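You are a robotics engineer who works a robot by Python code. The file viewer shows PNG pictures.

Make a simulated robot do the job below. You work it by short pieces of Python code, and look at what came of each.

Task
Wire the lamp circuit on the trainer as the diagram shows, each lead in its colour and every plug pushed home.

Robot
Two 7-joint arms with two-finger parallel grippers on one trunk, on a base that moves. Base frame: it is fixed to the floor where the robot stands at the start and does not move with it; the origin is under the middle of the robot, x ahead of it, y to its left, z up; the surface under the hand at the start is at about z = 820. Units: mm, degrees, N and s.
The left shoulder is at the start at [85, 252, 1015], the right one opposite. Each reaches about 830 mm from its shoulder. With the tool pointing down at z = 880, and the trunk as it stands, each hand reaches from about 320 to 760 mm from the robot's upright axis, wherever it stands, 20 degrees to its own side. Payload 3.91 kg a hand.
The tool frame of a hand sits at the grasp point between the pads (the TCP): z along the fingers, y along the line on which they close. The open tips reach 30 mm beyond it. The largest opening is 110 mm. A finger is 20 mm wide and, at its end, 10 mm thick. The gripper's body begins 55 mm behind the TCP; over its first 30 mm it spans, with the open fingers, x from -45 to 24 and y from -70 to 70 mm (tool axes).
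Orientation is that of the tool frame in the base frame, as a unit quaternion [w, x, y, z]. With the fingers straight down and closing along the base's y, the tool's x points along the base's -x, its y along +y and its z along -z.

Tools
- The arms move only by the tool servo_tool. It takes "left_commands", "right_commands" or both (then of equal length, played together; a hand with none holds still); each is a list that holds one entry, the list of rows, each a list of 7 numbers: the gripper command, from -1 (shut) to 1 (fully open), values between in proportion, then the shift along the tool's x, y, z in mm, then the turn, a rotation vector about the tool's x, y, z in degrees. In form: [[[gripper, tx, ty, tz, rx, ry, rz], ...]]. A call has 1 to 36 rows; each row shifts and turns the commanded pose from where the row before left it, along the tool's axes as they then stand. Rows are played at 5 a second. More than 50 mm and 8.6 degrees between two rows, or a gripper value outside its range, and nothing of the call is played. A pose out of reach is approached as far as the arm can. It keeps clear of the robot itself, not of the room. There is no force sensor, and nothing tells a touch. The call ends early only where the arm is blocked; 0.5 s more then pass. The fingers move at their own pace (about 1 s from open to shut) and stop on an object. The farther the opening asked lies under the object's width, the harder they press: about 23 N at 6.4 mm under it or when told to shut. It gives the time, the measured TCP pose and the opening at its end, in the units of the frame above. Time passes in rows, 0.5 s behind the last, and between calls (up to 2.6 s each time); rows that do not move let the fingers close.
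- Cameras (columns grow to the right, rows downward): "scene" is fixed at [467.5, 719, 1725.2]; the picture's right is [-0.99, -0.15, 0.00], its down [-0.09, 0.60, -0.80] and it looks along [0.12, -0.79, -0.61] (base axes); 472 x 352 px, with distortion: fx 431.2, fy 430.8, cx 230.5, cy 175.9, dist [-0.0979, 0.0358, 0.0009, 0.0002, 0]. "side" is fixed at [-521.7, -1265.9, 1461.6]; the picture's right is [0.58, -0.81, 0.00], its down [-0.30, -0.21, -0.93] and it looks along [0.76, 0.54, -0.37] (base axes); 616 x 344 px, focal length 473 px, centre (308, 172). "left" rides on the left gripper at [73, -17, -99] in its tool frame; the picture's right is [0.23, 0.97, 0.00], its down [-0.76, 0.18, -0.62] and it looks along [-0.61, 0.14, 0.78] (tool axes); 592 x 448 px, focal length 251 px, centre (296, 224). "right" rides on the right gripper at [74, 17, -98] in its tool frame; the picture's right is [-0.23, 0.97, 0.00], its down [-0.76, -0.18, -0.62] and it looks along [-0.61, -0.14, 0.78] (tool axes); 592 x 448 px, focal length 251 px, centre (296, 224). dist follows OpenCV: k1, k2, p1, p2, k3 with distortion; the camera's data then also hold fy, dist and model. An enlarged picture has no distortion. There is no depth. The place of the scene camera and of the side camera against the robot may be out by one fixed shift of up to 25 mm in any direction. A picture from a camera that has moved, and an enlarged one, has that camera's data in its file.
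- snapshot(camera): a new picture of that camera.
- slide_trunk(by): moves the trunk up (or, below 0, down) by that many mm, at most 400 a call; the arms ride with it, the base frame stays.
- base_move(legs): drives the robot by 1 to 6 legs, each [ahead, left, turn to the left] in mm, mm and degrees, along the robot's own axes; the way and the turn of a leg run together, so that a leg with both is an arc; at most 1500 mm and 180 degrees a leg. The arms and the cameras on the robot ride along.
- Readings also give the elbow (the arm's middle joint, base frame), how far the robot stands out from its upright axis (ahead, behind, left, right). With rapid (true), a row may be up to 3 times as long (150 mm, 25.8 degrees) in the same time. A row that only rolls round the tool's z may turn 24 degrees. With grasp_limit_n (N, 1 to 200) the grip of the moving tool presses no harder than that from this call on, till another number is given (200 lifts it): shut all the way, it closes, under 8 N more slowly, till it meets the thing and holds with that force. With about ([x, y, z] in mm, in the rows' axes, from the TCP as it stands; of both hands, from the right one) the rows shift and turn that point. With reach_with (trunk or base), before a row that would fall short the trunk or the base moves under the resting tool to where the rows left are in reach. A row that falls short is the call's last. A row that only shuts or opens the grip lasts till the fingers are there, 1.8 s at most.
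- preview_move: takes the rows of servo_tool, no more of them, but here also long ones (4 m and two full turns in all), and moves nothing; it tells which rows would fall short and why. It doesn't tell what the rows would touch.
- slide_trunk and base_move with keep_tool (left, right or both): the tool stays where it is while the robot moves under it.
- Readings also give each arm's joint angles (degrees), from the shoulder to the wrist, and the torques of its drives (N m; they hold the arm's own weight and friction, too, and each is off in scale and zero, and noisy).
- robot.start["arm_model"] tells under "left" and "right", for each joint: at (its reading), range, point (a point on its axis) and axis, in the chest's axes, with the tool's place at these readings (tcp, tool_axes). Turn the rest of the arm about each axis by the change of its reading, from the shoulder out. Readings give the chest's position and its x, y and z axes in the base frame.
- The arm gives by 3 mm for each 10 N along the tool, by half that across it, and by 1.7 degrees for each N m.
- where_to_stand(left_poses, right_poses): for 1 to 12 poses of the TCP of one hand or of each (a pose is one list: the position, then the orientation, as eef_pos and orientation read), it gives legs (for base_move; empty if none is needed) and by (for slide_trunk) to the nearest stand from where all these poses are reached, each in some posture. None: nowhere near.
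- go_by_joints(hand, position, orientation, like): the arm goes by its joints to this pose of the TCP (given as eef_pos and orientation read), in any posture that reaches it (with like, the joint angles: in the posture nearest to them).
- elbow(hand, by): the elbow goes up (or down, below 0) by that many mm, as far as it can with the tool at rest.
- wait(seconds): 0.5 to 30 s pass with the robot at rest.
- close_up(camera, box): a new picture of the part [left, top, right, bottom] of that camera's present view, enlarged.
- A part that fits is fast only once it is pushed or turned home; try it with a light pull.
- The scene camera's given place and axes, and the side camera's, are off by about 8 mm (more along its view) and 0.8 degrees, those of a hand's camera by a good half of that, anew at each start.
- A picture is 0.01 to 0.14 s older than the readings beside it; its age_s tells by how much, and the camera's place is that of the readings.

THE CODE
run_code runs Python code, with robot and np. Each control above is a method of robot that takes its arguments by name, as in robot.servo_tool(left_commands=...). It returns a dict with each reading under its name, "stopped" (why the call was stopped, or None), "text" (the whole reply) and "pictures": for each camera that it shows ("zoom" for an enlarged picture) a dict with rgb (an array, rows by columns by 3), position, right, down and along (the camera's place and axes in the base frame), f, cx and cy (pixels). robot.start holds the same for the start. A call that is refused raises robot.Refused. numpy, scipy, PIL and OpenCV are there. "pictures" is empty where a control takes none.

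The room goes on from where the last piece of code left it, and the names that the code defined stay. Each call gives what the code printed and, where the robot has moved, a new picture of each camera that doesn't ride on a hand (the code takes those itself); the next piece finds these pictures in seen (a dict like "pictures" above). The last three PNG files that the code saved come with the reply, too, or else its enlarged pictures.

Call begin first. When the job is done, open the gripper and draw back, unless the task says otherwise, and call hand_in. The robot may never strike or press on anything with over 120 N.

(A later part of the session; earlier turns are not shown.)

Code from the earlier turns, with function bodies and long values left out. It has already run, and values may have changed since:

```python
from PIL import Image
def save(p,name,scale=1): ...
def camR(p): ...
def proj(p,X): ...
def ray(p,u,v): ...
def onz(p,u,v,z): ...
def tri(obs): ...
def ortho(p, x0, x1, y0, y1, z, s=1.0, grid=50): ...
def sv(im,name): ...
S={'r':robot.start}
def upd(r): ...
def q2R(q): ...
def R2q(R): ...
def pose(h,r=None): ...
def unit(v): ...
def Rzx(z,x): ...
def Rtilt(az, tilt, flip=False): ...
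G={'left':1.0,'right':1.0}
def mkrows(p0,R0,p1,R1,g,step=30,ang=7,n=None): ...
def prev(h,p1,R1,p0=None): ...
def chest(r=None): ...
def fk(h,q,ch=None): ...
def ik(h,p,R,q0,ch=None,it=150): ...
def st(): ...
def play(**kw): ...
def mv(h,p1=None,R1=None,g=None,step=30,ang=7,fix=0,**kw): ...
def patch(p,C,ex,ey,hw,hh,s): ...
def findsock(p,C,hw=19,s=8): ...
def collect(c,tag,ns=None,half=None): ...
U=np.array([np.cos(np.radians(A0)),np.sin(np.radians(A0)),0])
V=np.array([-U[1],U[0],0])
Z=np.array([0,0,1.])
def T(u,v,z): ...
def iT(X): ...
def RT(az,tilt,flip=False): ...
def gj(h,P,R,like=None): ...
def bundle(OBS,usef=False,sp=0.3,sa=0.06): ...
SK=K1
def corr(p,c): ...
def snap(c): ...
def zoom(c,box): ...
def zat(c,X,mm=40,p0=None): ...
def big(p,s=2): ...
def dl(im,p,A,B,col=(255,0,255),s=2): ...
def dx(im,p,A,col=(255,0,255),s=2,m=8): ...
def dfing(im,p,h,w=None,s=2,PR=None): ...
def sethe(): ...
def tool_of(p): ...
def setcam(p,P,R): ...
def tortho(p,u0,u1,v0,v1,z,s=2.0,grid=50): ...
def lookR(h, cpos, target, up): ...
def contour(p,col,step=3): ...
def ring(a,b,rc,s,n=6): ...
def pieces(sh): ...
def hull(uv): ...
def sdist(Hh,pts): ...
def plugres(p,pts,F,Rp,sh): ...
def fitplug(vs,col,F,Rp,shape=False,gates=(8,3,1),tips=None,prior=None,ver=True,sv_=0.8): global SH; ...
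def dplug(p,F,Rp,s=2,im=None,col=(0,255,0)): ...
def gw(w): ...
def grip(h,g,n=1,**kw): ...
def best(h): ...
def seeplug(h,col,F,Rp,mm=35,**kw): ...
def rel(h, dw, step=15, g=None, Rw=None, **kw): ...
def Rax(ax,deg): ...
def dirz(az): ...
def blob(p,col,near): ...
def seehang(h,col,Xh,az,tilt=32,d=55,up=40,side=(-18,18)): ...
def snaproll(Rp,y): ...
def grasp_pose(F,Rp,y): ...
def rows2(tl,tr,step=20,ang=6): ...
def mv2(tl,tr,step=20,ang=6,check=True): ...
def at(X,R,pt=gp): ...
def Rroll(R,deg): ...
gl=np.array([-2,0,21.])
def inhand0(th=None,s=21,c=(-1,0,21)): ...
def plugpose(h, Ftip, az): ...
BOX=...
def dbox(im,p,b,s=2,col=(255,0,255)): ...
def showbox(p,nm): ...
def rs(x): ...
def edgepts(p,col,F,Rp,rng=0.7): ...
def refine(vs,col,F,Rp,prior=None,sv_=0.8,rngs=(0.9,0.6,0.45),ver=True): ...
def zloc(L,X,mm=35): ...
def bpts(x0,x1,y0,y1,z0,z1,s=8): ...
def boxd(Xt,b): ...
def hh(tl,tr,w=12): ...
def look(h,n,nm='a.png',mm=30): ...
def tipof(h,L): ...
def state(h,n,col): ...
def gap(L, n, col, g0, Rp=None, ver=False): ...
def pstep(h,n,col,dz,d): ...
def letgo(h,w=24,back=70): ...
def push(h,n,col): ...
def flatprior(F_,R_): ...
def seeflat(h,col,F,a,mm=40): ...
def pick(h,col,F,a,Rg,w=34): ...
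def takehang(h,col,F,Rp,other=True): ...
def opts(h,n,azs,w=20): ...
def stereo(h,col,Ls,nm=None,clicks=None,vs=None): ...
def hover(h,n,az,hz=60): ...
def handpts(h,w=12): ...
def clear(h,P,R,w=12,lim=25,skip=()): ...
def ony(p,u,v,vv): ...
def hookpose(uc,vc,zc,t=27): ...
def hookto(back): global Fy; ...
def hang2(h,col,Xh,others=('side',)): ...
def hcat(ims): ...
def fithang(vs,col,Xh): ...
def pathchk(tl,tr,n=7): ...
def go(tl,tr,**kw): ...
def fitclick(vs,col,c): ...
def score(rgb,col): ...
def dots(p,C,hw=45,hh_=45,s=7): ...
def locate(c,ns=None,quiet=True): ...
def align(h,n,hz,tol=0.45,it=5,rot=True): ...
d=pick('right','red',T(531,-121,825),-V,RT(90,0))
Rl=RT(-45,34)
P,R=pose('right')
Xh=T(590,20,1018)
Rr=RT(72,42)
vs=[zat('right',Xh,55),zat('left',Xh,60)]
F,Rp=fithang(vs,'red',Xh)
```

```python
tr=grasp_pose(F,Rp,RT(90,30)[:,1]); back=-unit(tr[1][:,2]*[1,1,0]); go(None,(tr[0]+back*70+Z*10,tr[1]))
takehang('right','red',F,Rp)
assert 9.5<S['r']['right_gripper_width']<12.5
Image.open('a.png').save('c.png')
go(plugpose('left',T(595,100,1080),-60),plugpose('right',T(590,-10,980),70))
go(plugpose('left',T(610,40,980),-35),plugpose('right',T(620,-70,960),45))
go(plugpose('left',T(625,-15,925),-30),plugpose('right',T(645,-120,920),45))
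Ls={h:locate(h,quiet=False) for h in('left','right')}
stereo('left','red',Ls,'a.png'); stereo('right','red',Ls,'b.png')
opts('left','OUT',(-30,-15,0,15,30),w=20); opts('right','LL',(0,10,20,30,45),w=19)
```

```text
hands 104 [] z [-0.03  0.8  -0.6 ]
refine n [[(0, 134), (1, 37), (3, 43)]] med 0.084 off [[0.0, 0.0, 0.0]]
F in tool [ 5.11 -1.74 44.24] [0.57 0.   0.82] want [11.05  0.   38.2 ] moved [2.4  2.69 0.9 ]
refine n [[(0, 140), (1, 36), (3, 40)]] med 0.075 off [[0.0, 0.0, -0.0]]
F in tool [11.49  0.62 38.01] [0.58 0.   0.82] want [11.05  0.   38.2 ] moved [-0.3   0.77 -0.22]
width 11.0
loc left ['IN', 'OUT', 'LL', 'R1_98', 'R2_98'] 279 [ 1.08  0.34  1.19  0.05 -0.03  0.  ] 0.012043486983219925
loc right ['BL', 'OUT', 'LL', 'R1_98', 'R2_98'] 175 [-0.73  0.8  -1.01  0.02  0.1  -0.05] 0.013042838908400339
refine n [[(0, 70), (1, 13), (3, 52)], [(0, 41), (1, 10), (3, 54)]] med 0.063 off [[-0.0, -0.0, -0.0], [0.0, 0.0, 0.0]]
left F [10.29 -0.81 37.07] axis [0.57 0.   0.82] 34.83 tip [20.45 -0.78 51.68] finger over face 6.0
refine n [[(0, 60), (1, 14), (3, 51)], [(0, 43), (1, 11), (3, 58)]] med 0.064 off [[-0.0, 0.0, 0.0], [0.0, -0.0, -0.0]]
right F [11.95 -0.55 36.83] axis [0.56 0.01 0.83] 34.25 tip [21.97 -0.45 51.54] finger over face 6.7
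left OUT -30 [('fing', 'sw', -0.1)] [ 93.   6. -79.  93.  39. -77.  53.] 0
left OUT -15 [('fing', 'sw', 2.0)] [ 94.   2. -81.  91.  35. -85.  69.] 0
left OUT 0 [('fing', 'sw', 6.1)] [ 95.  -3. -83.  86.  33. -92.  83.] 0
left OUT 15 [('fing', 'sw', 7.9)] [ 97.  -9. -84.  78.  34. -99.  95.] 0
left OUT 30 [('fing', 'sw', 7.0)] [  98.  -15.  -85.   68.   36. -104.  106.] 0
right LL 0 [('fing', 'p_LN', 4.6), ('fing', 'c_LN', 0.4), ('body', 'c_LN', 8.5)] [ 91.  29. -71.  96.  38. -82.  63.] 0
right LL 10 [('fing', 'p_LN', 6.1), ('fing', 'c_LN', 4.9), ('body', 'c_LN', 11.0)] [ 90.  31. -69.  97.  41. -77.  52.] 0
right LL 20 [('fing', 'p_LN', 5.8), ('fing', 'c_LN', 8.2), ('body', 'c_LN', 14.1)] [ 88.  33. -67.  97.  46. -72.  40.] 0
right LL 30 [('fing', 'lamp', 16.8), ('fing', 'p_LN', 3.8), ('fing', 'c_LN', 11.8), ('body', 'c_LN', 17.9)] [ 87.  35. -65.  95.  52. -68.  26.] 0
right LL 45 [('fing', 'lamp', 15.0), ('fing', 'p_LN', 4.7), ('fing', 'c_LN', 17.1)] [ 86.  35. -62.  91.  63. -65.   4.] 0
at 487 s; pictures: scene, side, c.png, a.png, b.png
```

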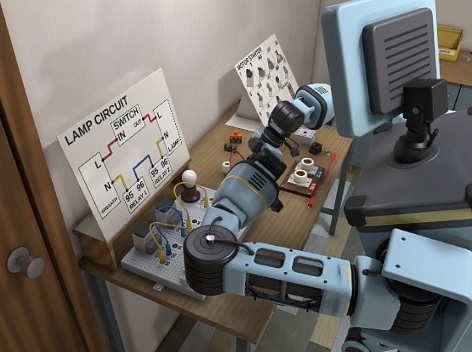

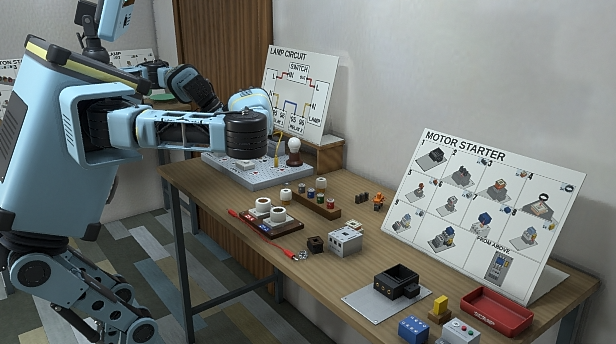

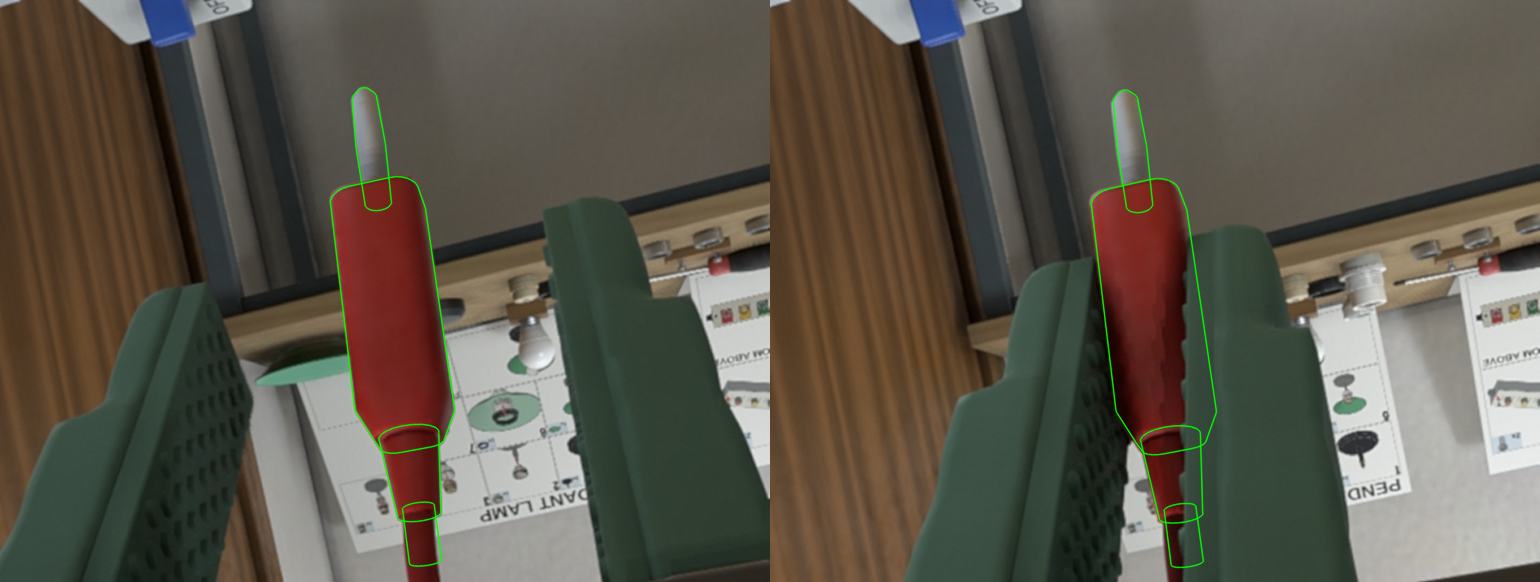

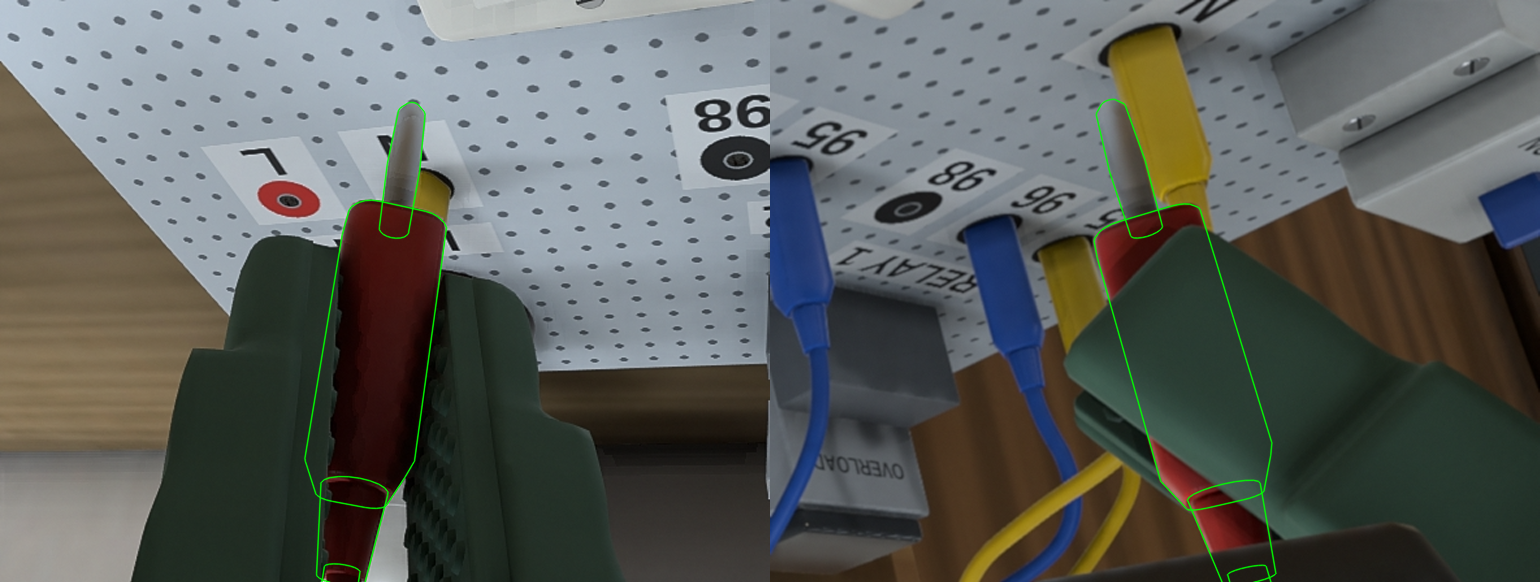

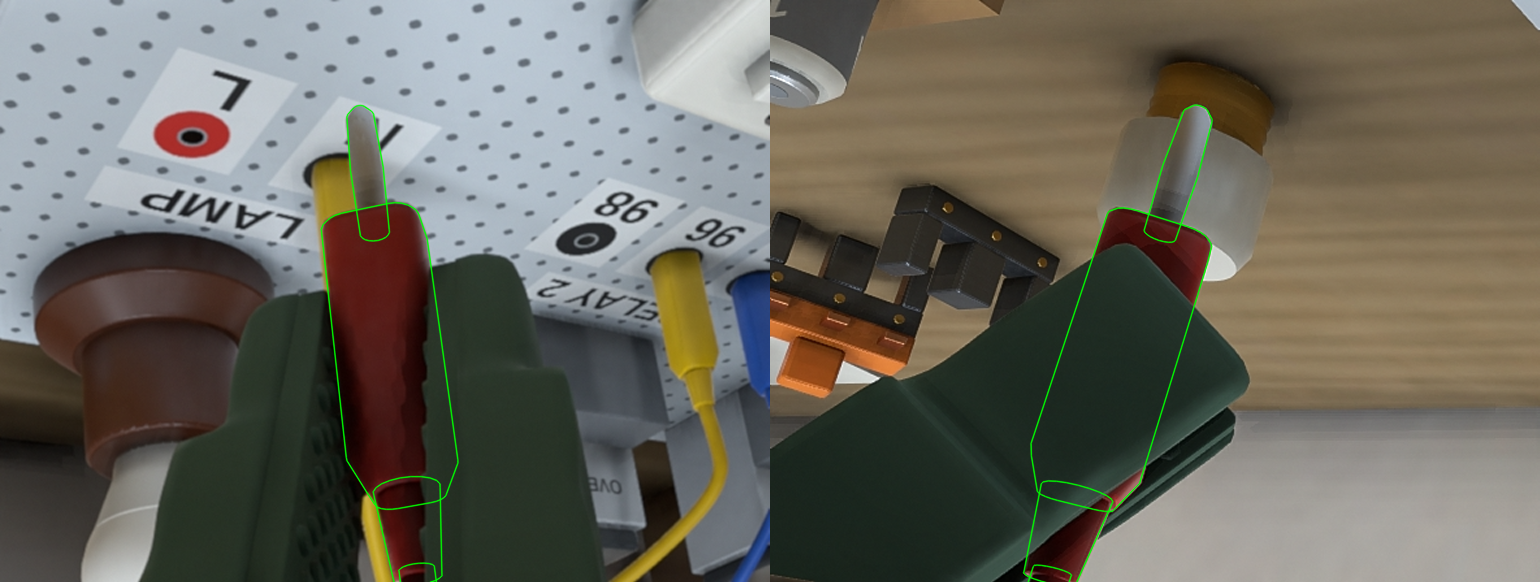

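```python
r=upd(robot.base_move(legs=[[0,-80,0]])); print(r['stopped'])
go(plugpose('left',T(612,15,925),-30),plugpose('right',T(690,-110,915),20))
go(None,plugpose('right',SK['LL']+Z*50-U*18-V*8,20))
hover('right','LL',20,hz=35); st()
```

```text
None
hands 57 [('fing', 'p_LN', 9.3), ('fing', 'c_LN', 10.0)]
 tip err [ 1.47 -1.2  -4.4 ] tilt 0.18 n 255 0.014
 tip err [-0.48  0.14 -0.4 ] tilt 0.16 n 245 0.013
 tip err [-0.48  0.14 -5.6 ] tilt 0.16 n 246 0.013
 tip err [ 0.08  0.8  -0.24] tilt 0.16 n 243 0.012
 tip err [-0.16 -0.5   0.81] tilt 0.18 n 247 0.014
 tip err [-0.2  -0.28 -0.5 ] tilt 0.16 n 245 0.013
left [ 578.4 -164.   979.1] z [ 0.38 -0.42 -0.82] x [-0.55  0.61 -0.57] w 11.0 q [116  36 -90 123  60 -72  61] elb [550.8, 220.7, 1134.5]
right [ 668.  -319.1  907.9] z [ 0.56  0.02 -0.83] x [-0.83 -0.03 -0.56] w 11.0 q [110  25 -93  92  55 -63  56] elb [340.0, -540.3, 1096.6]
base [93.0, -79.5, -17.2] chest [135.9, -94.5, 1145.5] t 496.5
at 497 s; pictures: scene, side, a.png
```

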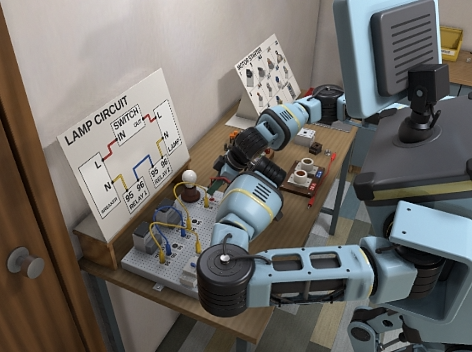

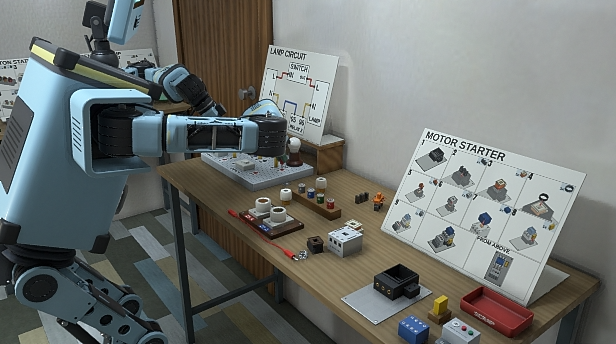

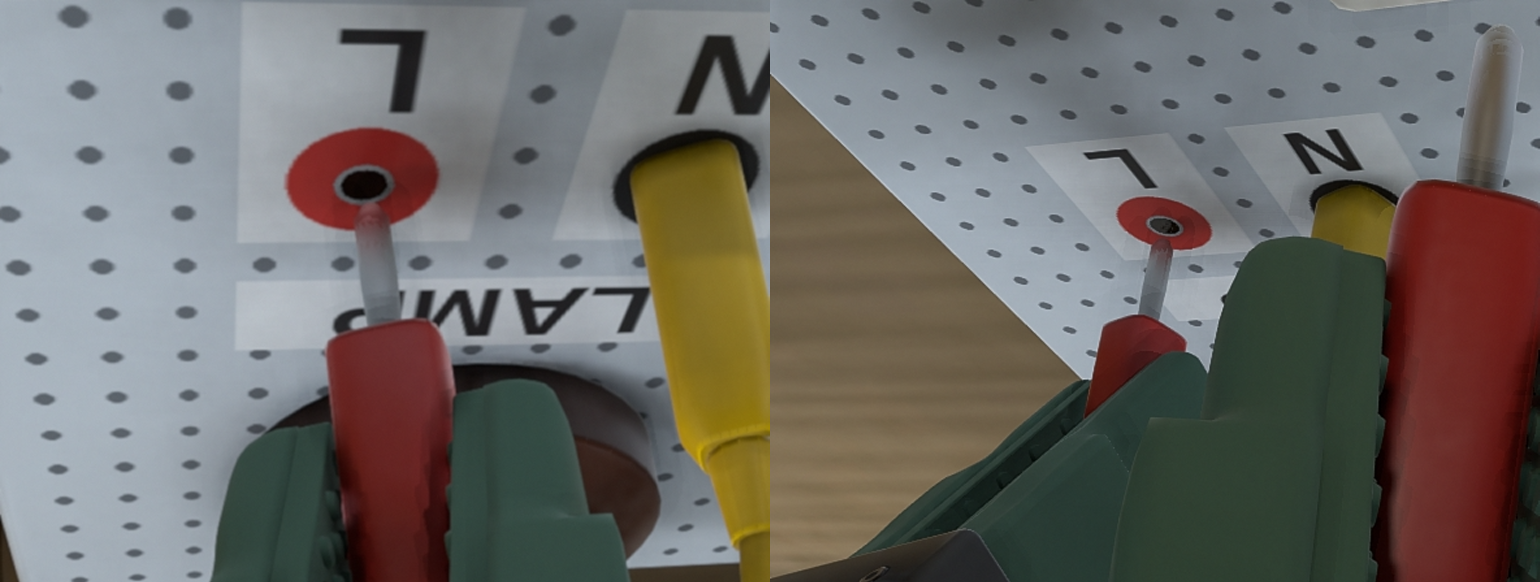

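```python
push('right','LL','red')
letgo('right',w=20)
go(None,at(T(650,-215,950),RT(75,32),gl)); grip('right',gw(90))
save(snap('right'),'a.png',2); save(zat('scene',T(690,-60,900),120),'c.png',2)
```

```text
hand says tip at [0.2  0.28 3.31] axis [-0.  0. -1.] n 246 tq [20.11, 0.75, 8.91, 1.01]
 hand says tip at [-0.19  0.79 -1.45] axis [-0.  0. -1.] n 243 tq [18.19, -0.27, 7.97, 1.17]
Traceback (most recent call last):
  File "code95", line 2, in <module>
    push('right','LL','red')
    ~~~~^^^^^^^^^^^^^^^^^^^^
  File "code48", line 6, in push
    if i==0 and d[2]>-1.8: rel(h,Z*dz,step=3); raise RuntimeError('not entering')
                                               ^^^^^^^^^^^^^^^^^^^^^^^^^^^^^^^^^^
RuntimeError: not entering
at 498 s; pictures: scene, side, 2112_zoom.png, 2113_zoom.png, 2114_zoom.png
```

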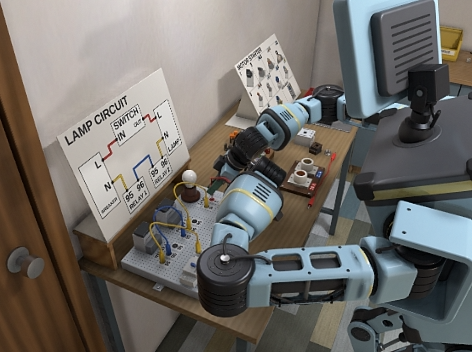

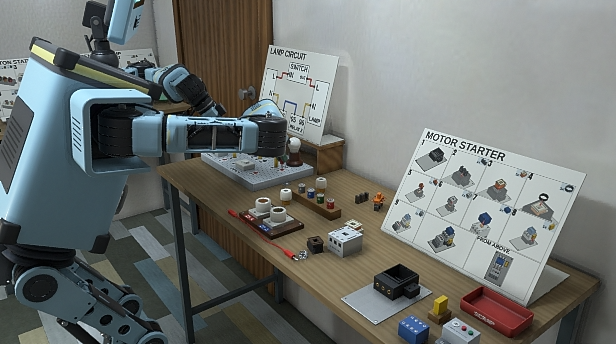

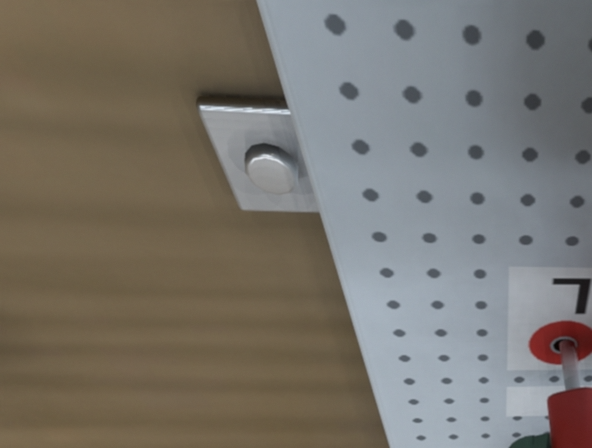

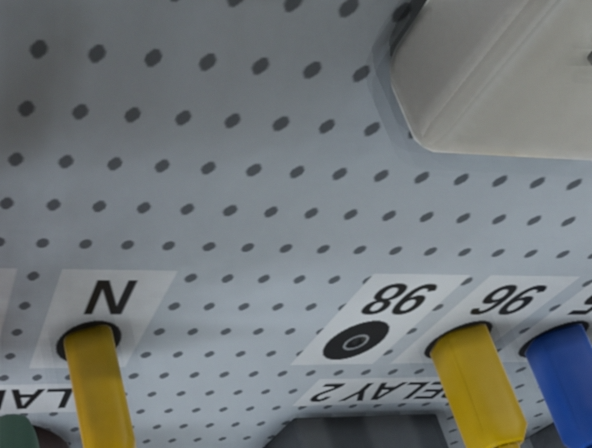

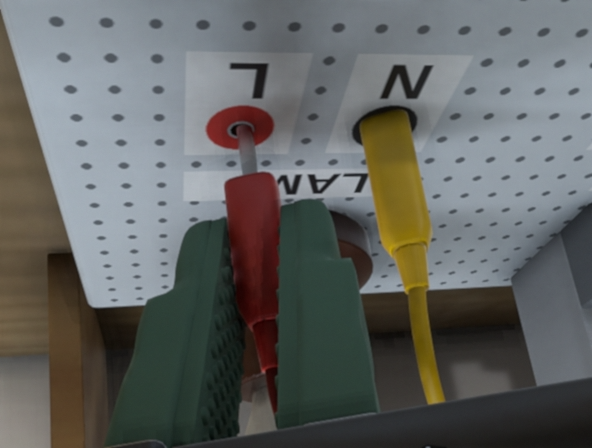

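```python
align('right','LL',1.6,tol=0.35)
push('right','LL','red')
letgo('right',w=20)
go(None,at(T(650,-215,950),RT(75,32),gl)); grip('right',gw(90))
save(snap('right'),'a.png',2); save(zat('scene',T(690,-60,900),120),'c.png',2)
```

```text
tip err [-0.13  0.1  -1.81] tilt 0.17 n 245 0.013
 tip err [0.03 0.23 0.2 ] tilt 0.19 n 247 0.012
 hand says tip at [-0.03 -0.23  1.4 ] axis [-0.  0. -1.] n 247 tq [19.61, -0.07, 8.74, 1.03]
 hand says tip at [ 0.11 -0.07 -4.42] axis [-0.  0. -1.] n 239 tq [19.05, 0.62, 8.57, 1.15]
 hand says tip at [ 0.12 -0.03 -8.41] axis [ 0. -0. -1.] n 234 tq [18.01, -0.83, 7.72, 1.31]
 hand says tip at [  0.12  -0.04 -11.93] axis [ 0. -0. -1.] n 226 tq [16.58, -0.87, 6.59, 1.63]
 hand says tip at [  0.1   -0.02 -12.92] axis [ 0.01  0.   -1.  ] n 223 tq [14.32, -1.26, 5.4, 1.5]
 hand says tip at [  0.14  -0.01 -13.76] axis [ 0. -0. -1.] n 219 tq [13.13, -1.62, 4.72, 0.68]
 hand says tip at [  0.17   0.   -18.  ] axis [ 0.01 -0.   -1.  ] n 216 tq [13.03, -0.87, 4.82, 1.22]
 hand says tip at [  0.21   0.01 -18.02] axis [ 0.01  0.   -1.  ] n 214 tq [8.83, -1.02, 2.07, 1.34]
 bottomed -18.02 lag 10.6
 hand says tip at [  0.11  -0.03 -18.01] axis [ 0. -0. -1.] n 217 tq [20.94, -0.59, 9.95, 2.32]
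 light pull moved 0.0
at 511 s; pictures: scene, side, b.png, a.png, c.png
```

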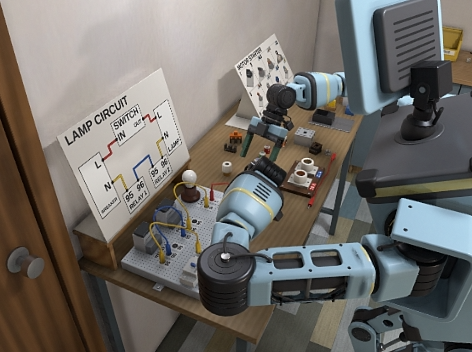

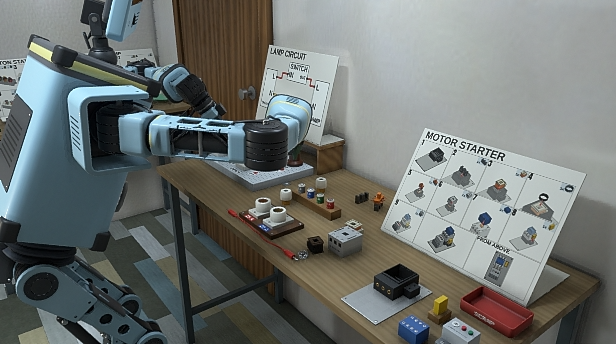

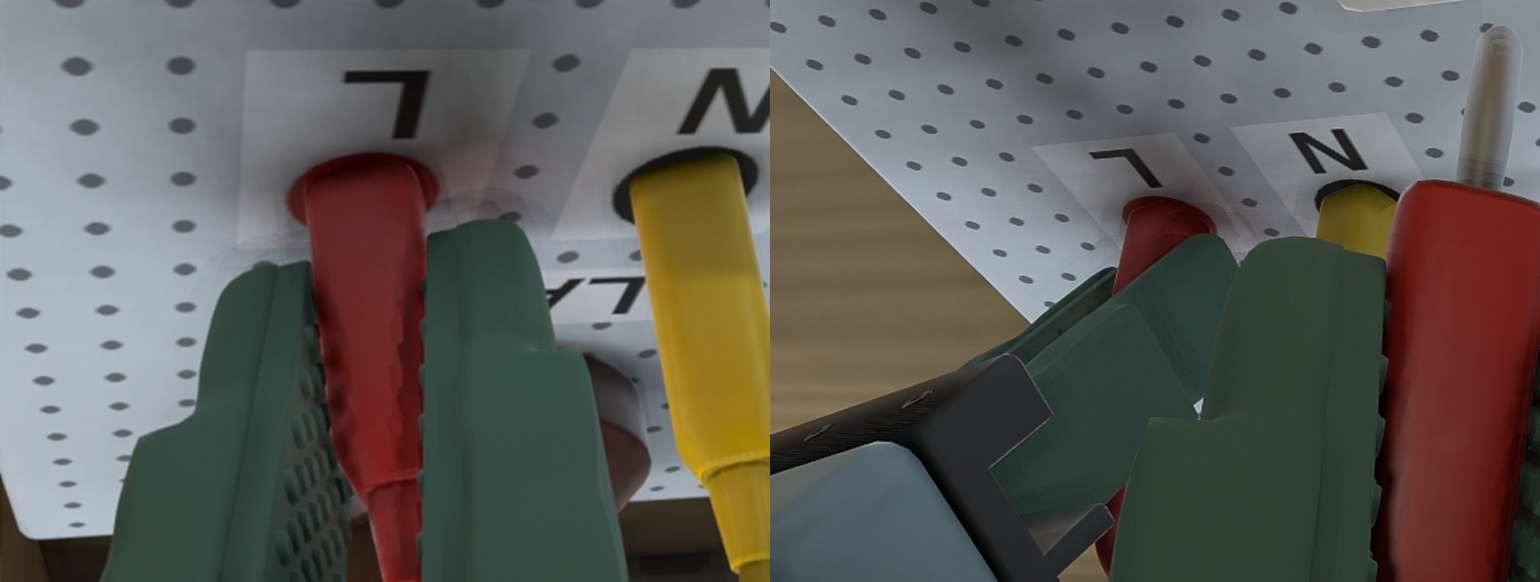

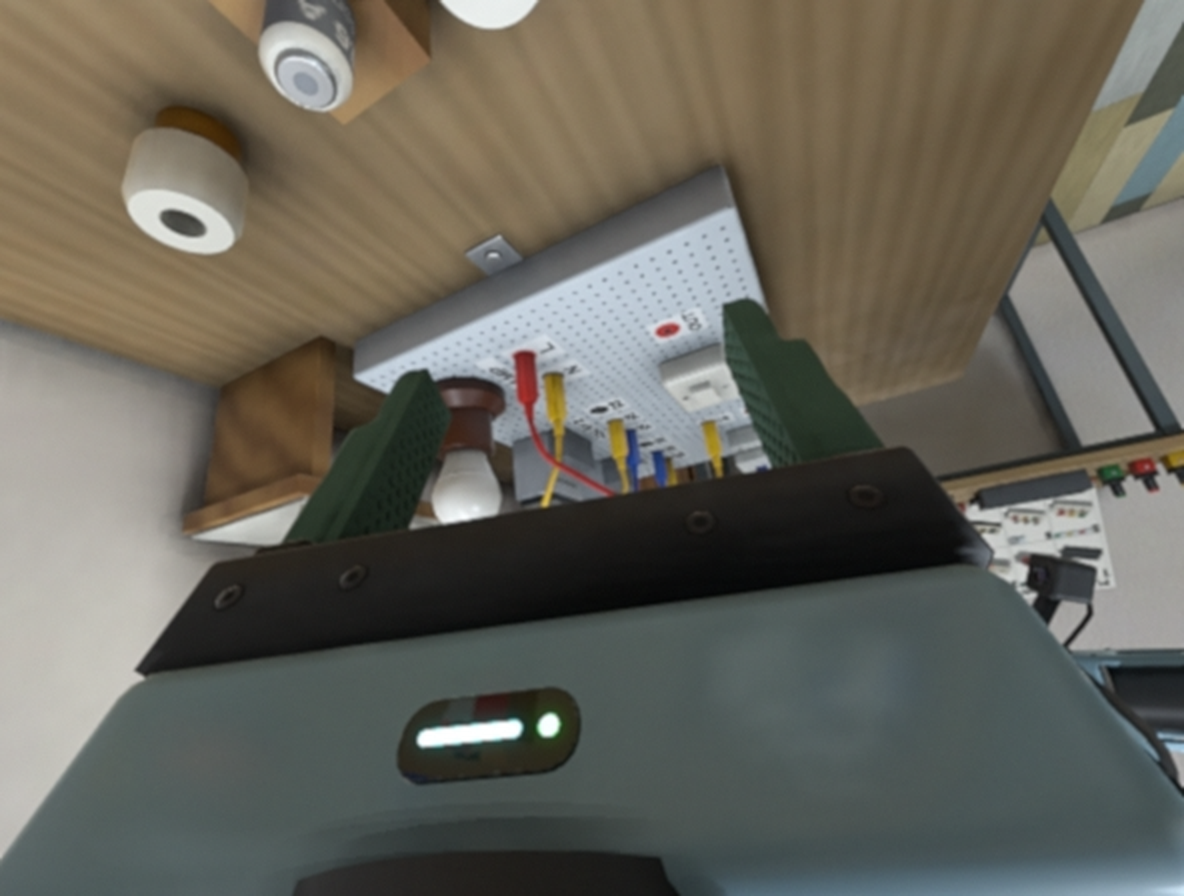

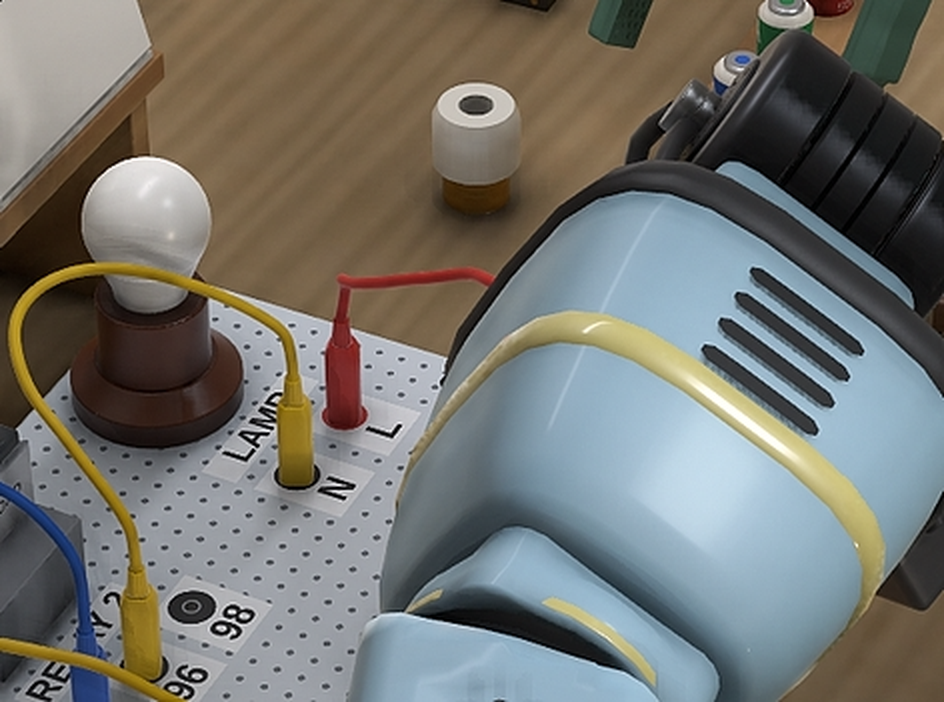

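```python
def hover(h,n,az,hz=60):
    t=plugpose(h,SK[n]-Z*18,az); o=pose('left' if h=='right' else 'right'); dd=hh(*((t,o) if h=='left' else (o,t))); print('hands',dd,clear(h,*t,12,lim=12,skip=('board',)))
    if dd<18: raise RuntimeError('close')
    for z_,stp in((hz,20),(13,12)):
        t=plugpose(h,SK[n]+Z*z_,az); go(*((t,None) if h=='left' else (None,t)),step=stp)
    align(h,n,7,tol=0.9); align(h,n,1.8,tol=0.4); look(h,n)
go(plugpose('left',T(640,-55,925),5),None)
hover('left','OUT',10,hz=50); st()
```

```text
hands 63 [('fing', 'sw', 11.8)]
 tip err [ 1.88 -1.01 -6.11] tilt 0.4 n 220 0.009
 tip err [-0.43 -0.08  0.09] tilt 0.46 n 212 0.01
 tip err [-0.43 -0.08 -5.11] tilt 0.46 n 215 0.01
 tip err [-0.39  0.18  0.09] tilt 0.42 n 212 0.01
 tip err [-0.29  0.2   0.11] tilt 0.43 n 209 0.01
left [ 591.9 -262.1  905.4] z [ 0.56 -0.08 -0.82] x [-0.82  0.11 -0.57] w 11.0 q [109   7 -95  96  48 -91 100] elb [545.2, 53.1, 1094.3]
right [ 547.2 -418.1  967.8] z [ 0.29  0.45 -0.85] x [-0.46 -0.71 -0.53] w 89.8 q [112  53 -86 103 102 -61 -28] elb [216.6, -644.8, 1129.3]
base [93.0, -79.5, -17.2] chest [136.5, -93.8, 1150.0] t 516.3
at 516 s; pictures: scene, side, a.png
```

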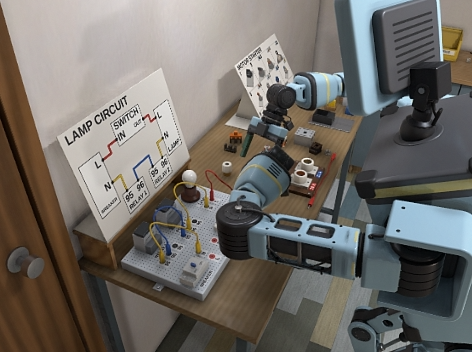

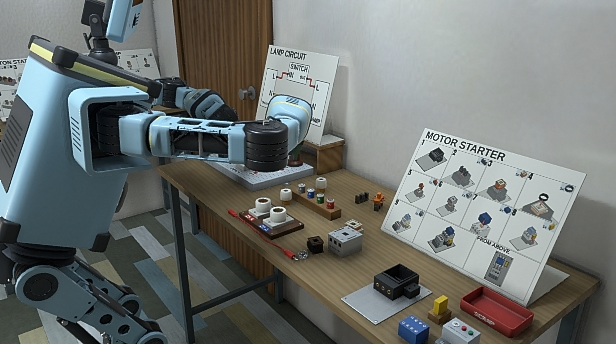

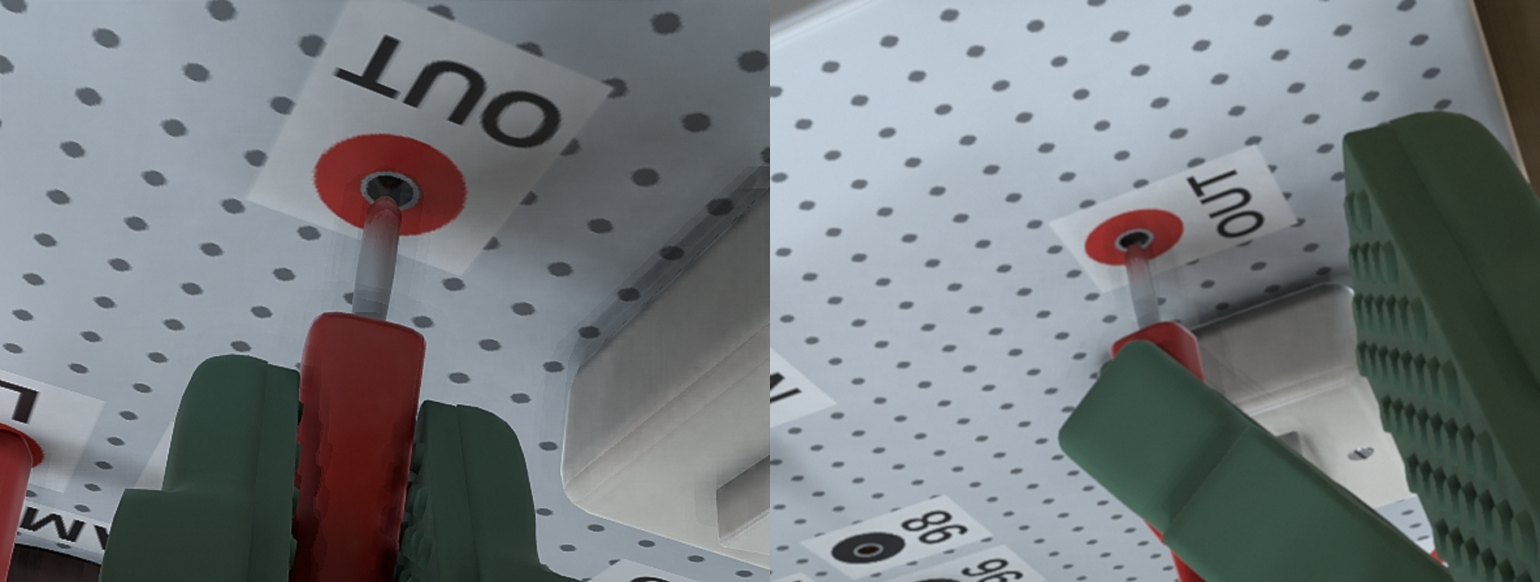

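```python
push('left','OUT','red')
letgo('left',w=21)
BOX['c_OUT']=(648,750,-110,-55,895,1000); BOX['fbase']=(476,592,-442,-266,819,840); BOX['fhold']=(500,585,-420,-285,819,882)
go(at(T(570,60,1010),RT(-20,32),gl),None); go(at(T(530,280,1050),RT(-40,30),gl),at(T(520,-250,980),RT(90,10)))
save(zat('scene',T(700,0,890),160),'c.png',2)
go(None,at(T(466,-243,930),RT(90,0)))
d=pick('right','red',T(465,-228,825),V,RT(90,0)); print(iT(d)); st()
```

```text
hand says tip at [ 0.28 -0.2   1.69] axis [-0.01 -0.   -1.  ] n 207 tq [18.14, -1.11, 7.81, 0.7]
 hand says tip at [-0.16 -0.06 -3.17] axis [-0. -0. -1.] n 200 tq [16.75, -1.73, 7.19, 1.32]
 hand says tip at [ 0.05 -0.06 -8.41] axis [-0. -0. -1.] n 192 tq [15.35, -1.86, 6.45, 1.82]
 hand says tip at [  0.11  -0.03 -12.33] axis [-0. -0. -1.] n 188 tq [14.08, -1.63, 4.96, 1.3]
 hand says tip at [  0.13  -0.07 -14.06] axis [ 0. -0. -1.] n 185 tq [12.2, -2.25, 3.76, 0.28]
 hand says tip at [  0.1   -0.05 -17.34] axis [ 0. -0. -1.] n 166 tq [12.78, -2.3, 4.85, 0.96]
 hand says tip at [  0.18  -0.07 -18.07] axis [ 0. -0. -1.] n 162 tq [10.05, -2.52, 2.49, 0.72]
 hand says tip at [  0.19  -0.1  -18.06] axis [ 0.01 -0.   -1.  ] n 161 tq [7.18, -2.55, 0.3, 0.21]
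 bottomed -18.06 lag 10.2
 hand says tip at [  0.12  -0.13 -18.07] axis [-0. -0. -1.] n 161 tq [18.52, -3.34, 7.49, 1.96]
 light pull moved -0.01
plug F [ 467.48 -228.99  825.37] axis [-0.02  1.   -0.  ] centre in tool [ 0.07 -1.21 94.98]
plug F [ 467.76 -229.5   825.5 ] axis [-0.02  1.   -0.  ] centre in tool [-0.42 -0.76 42.82]
[  0.75   0.51 -16.82]
left [ 582.5  112.2 1069.4] z [ 0.26 -0.42 -0.87] x [-0.46  0.73 -0.5 ] w 21.0 q [115  87 -70 130 100 -74   5] elb [371.0, 441.7, 1154.1]
right [ 367.8 -376.7  868.7] z [ 0.    0.01 -1.  ] x [-0.3  -0.95 -0.01] w 33.6 q [ 109   53 -100  134   76  -81   -7] elb [214.1, -641.1, 1110.3]
base [93.0, -79.5, -17.2] chest [134.0, -93.7, 1151.3] t 534.8
at 535 s; pictures: scene, side, b.png, c.png, a.png
```

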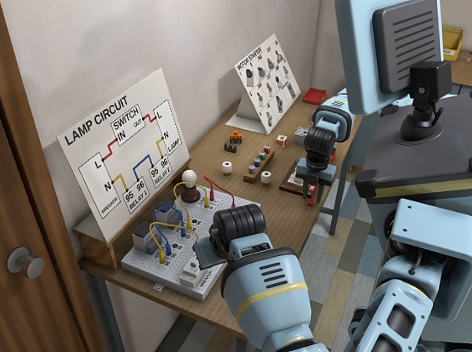

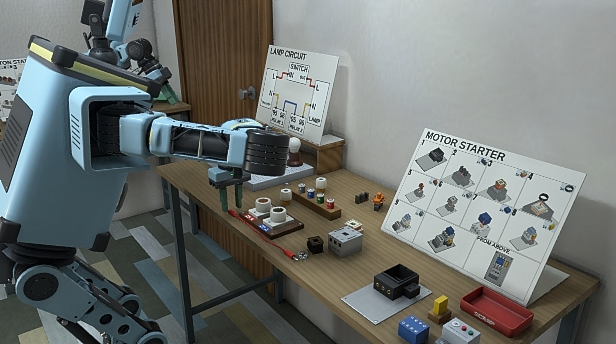

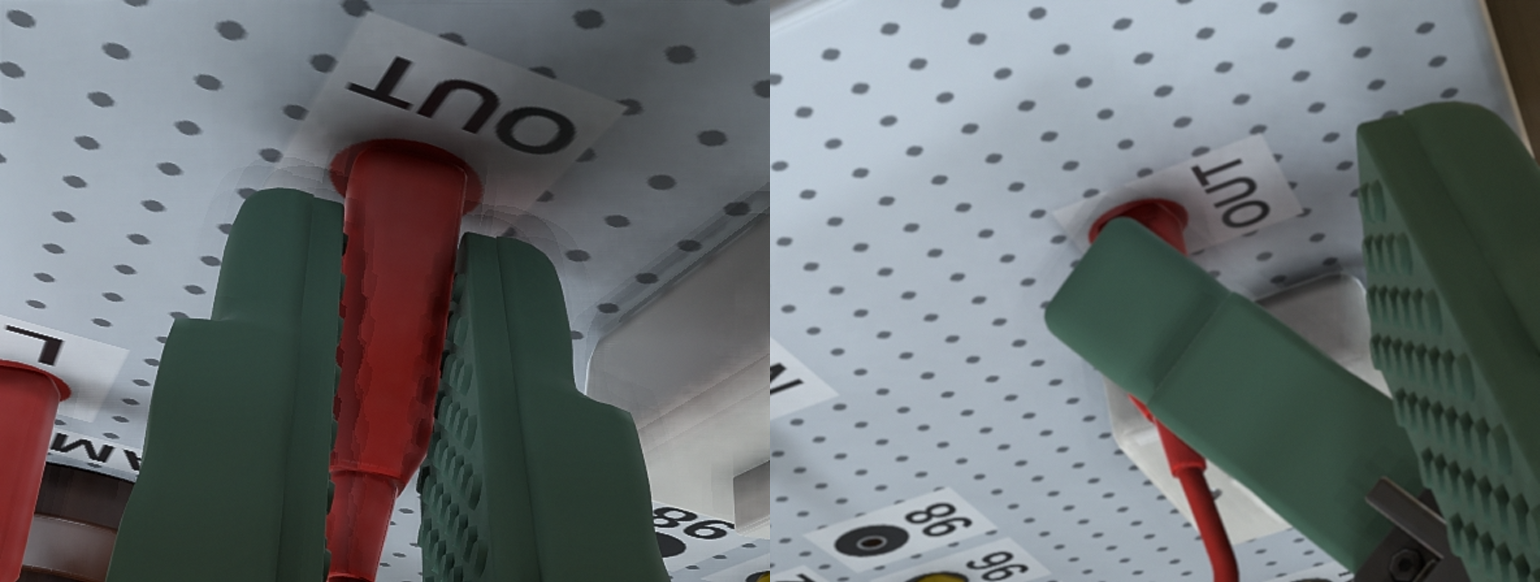

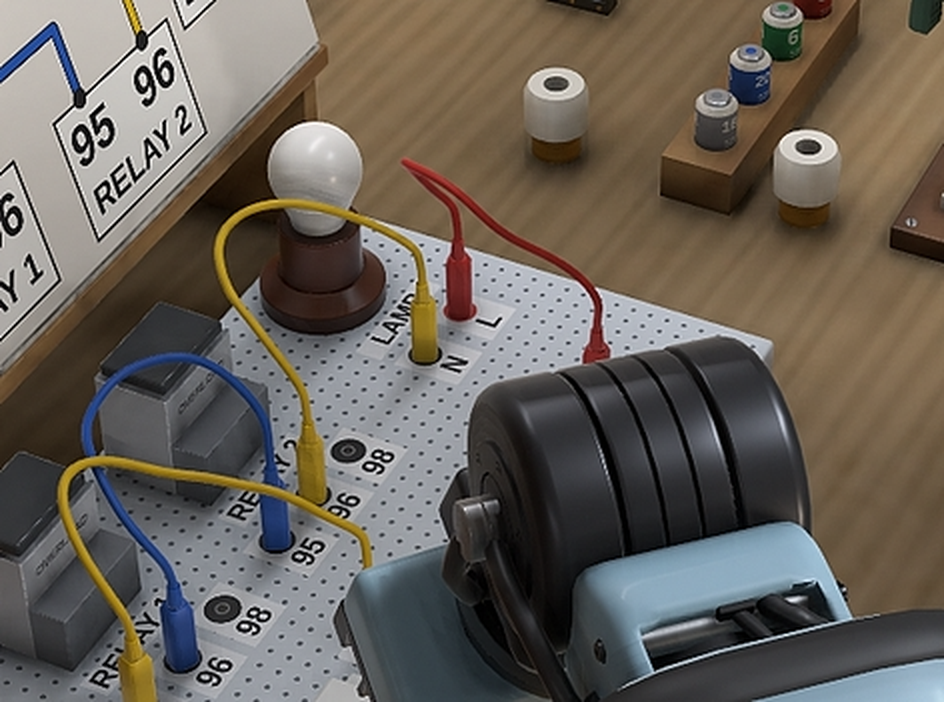

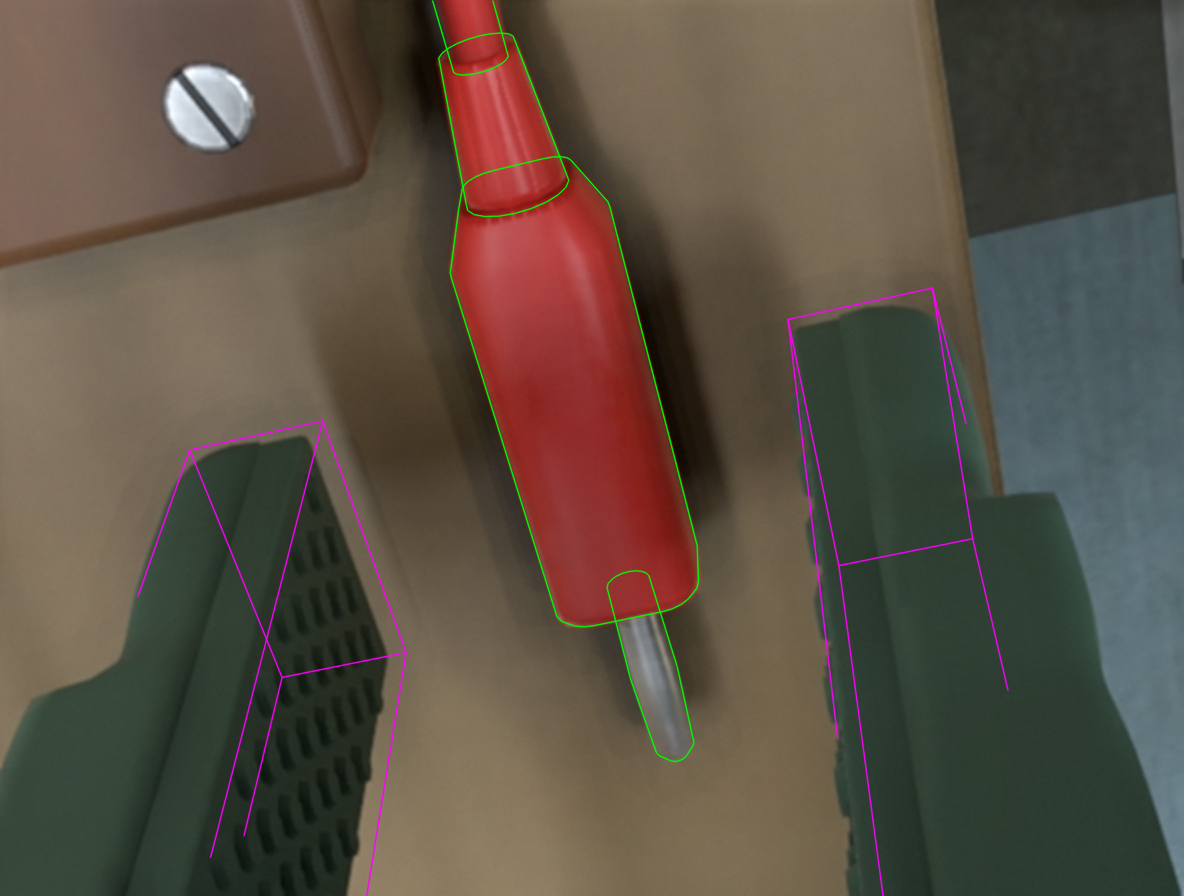

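```python
print(d, G)
print(st() if callable(st) else st)
p=snap('right'); save(p,'a.png',2)
```

```text
[  0.86   0.25 -16.82] {'left': -0.6181818181818182, 'right': -0.38181818181818183}
left [ 582.5  112.2 1069.4] z [ 0.26 -0.42 -0.87] x [-0.46  0.73 -0.5 ] w 21.0 q [115  87 -70 130 100 -74   5] elb [371.0, 441.7, 1154.1]
right [ 367.8 -376.7  868.7] z [ 0.    0.01 -1.  ] x [-0.3  -0.95 -0.01] w 33.6 q [ 109   53 -100  134   76  -81   -7] elb [214.1, -641.1, 1110.3]
base [93.0, -79.5, -17.2] chest [134.0, -93.7, 1151.3] t 534.8
None
at 535 s; pictures: a.png
```

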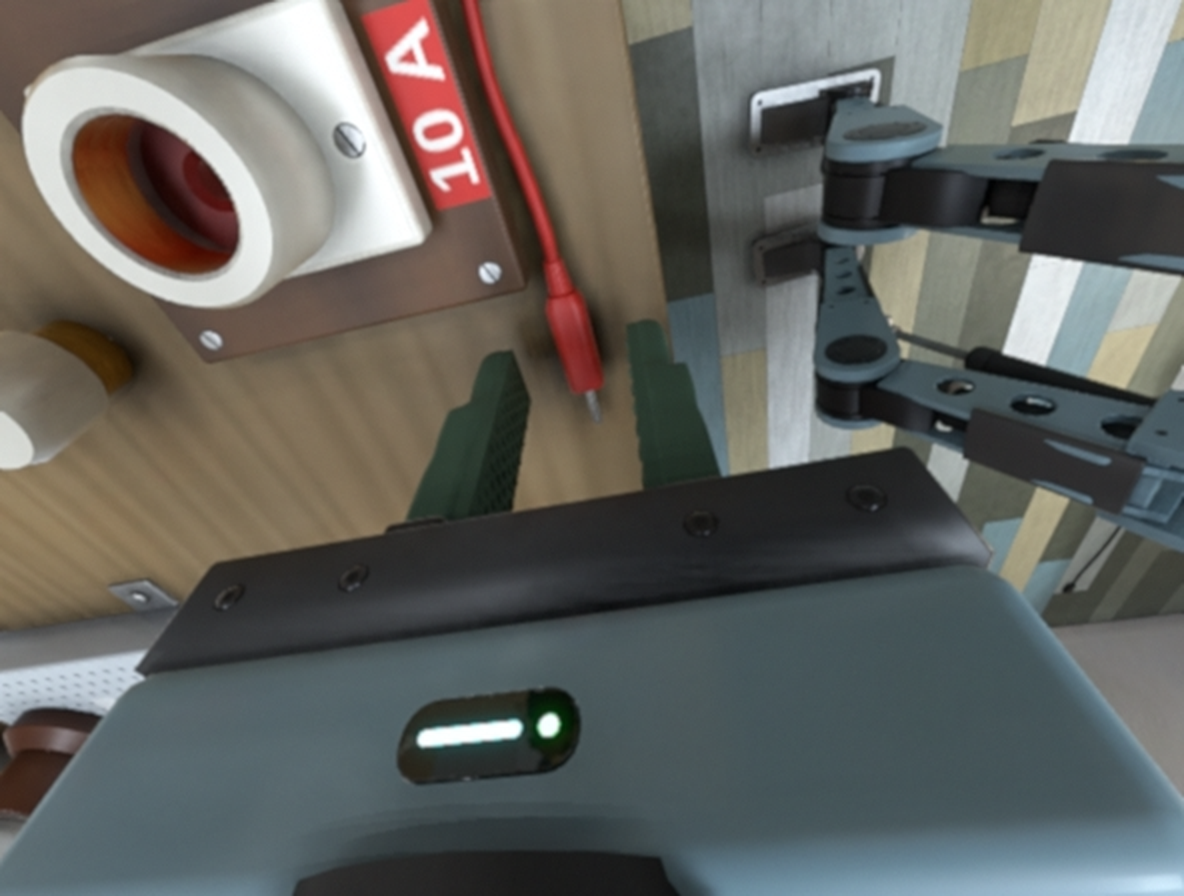

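```python
rel('right',d+Z*0.3,step=7); grip('right',-1); print(S['r']['right_gripper_width'])
w=S['r']['right_gripper_width']
if 9<w<13:
    rel('right',Z*40,step=14); print(S['r']['right_gripper_width'])
st()
save(snap('right'),'a.png',2)
```

```text
11.0
11.0
left [ 582.5  112.4 1069.4] z [ 0.27 -0.43 -0.87] x [-0.46  0.73 -0.5 ] w 21.0 q [115  87 -70 130 100 -74   5] elb [368.8, 442.0, 1149.8]
right [ 368.  -376.9  892.6] z [ 0.    0.01 -1.  ] x [-0.3  -0.95 -0.01] w 11.0 q [113  53 -99 136  80 -83  -7] elb [215.3, -642.9, 1124.6]
base [93.0, -79.5, -17.2] chest [134.9, -93.7, 1150.2] t 537.6
at 538 s; pictures: scene, side, a.png
```

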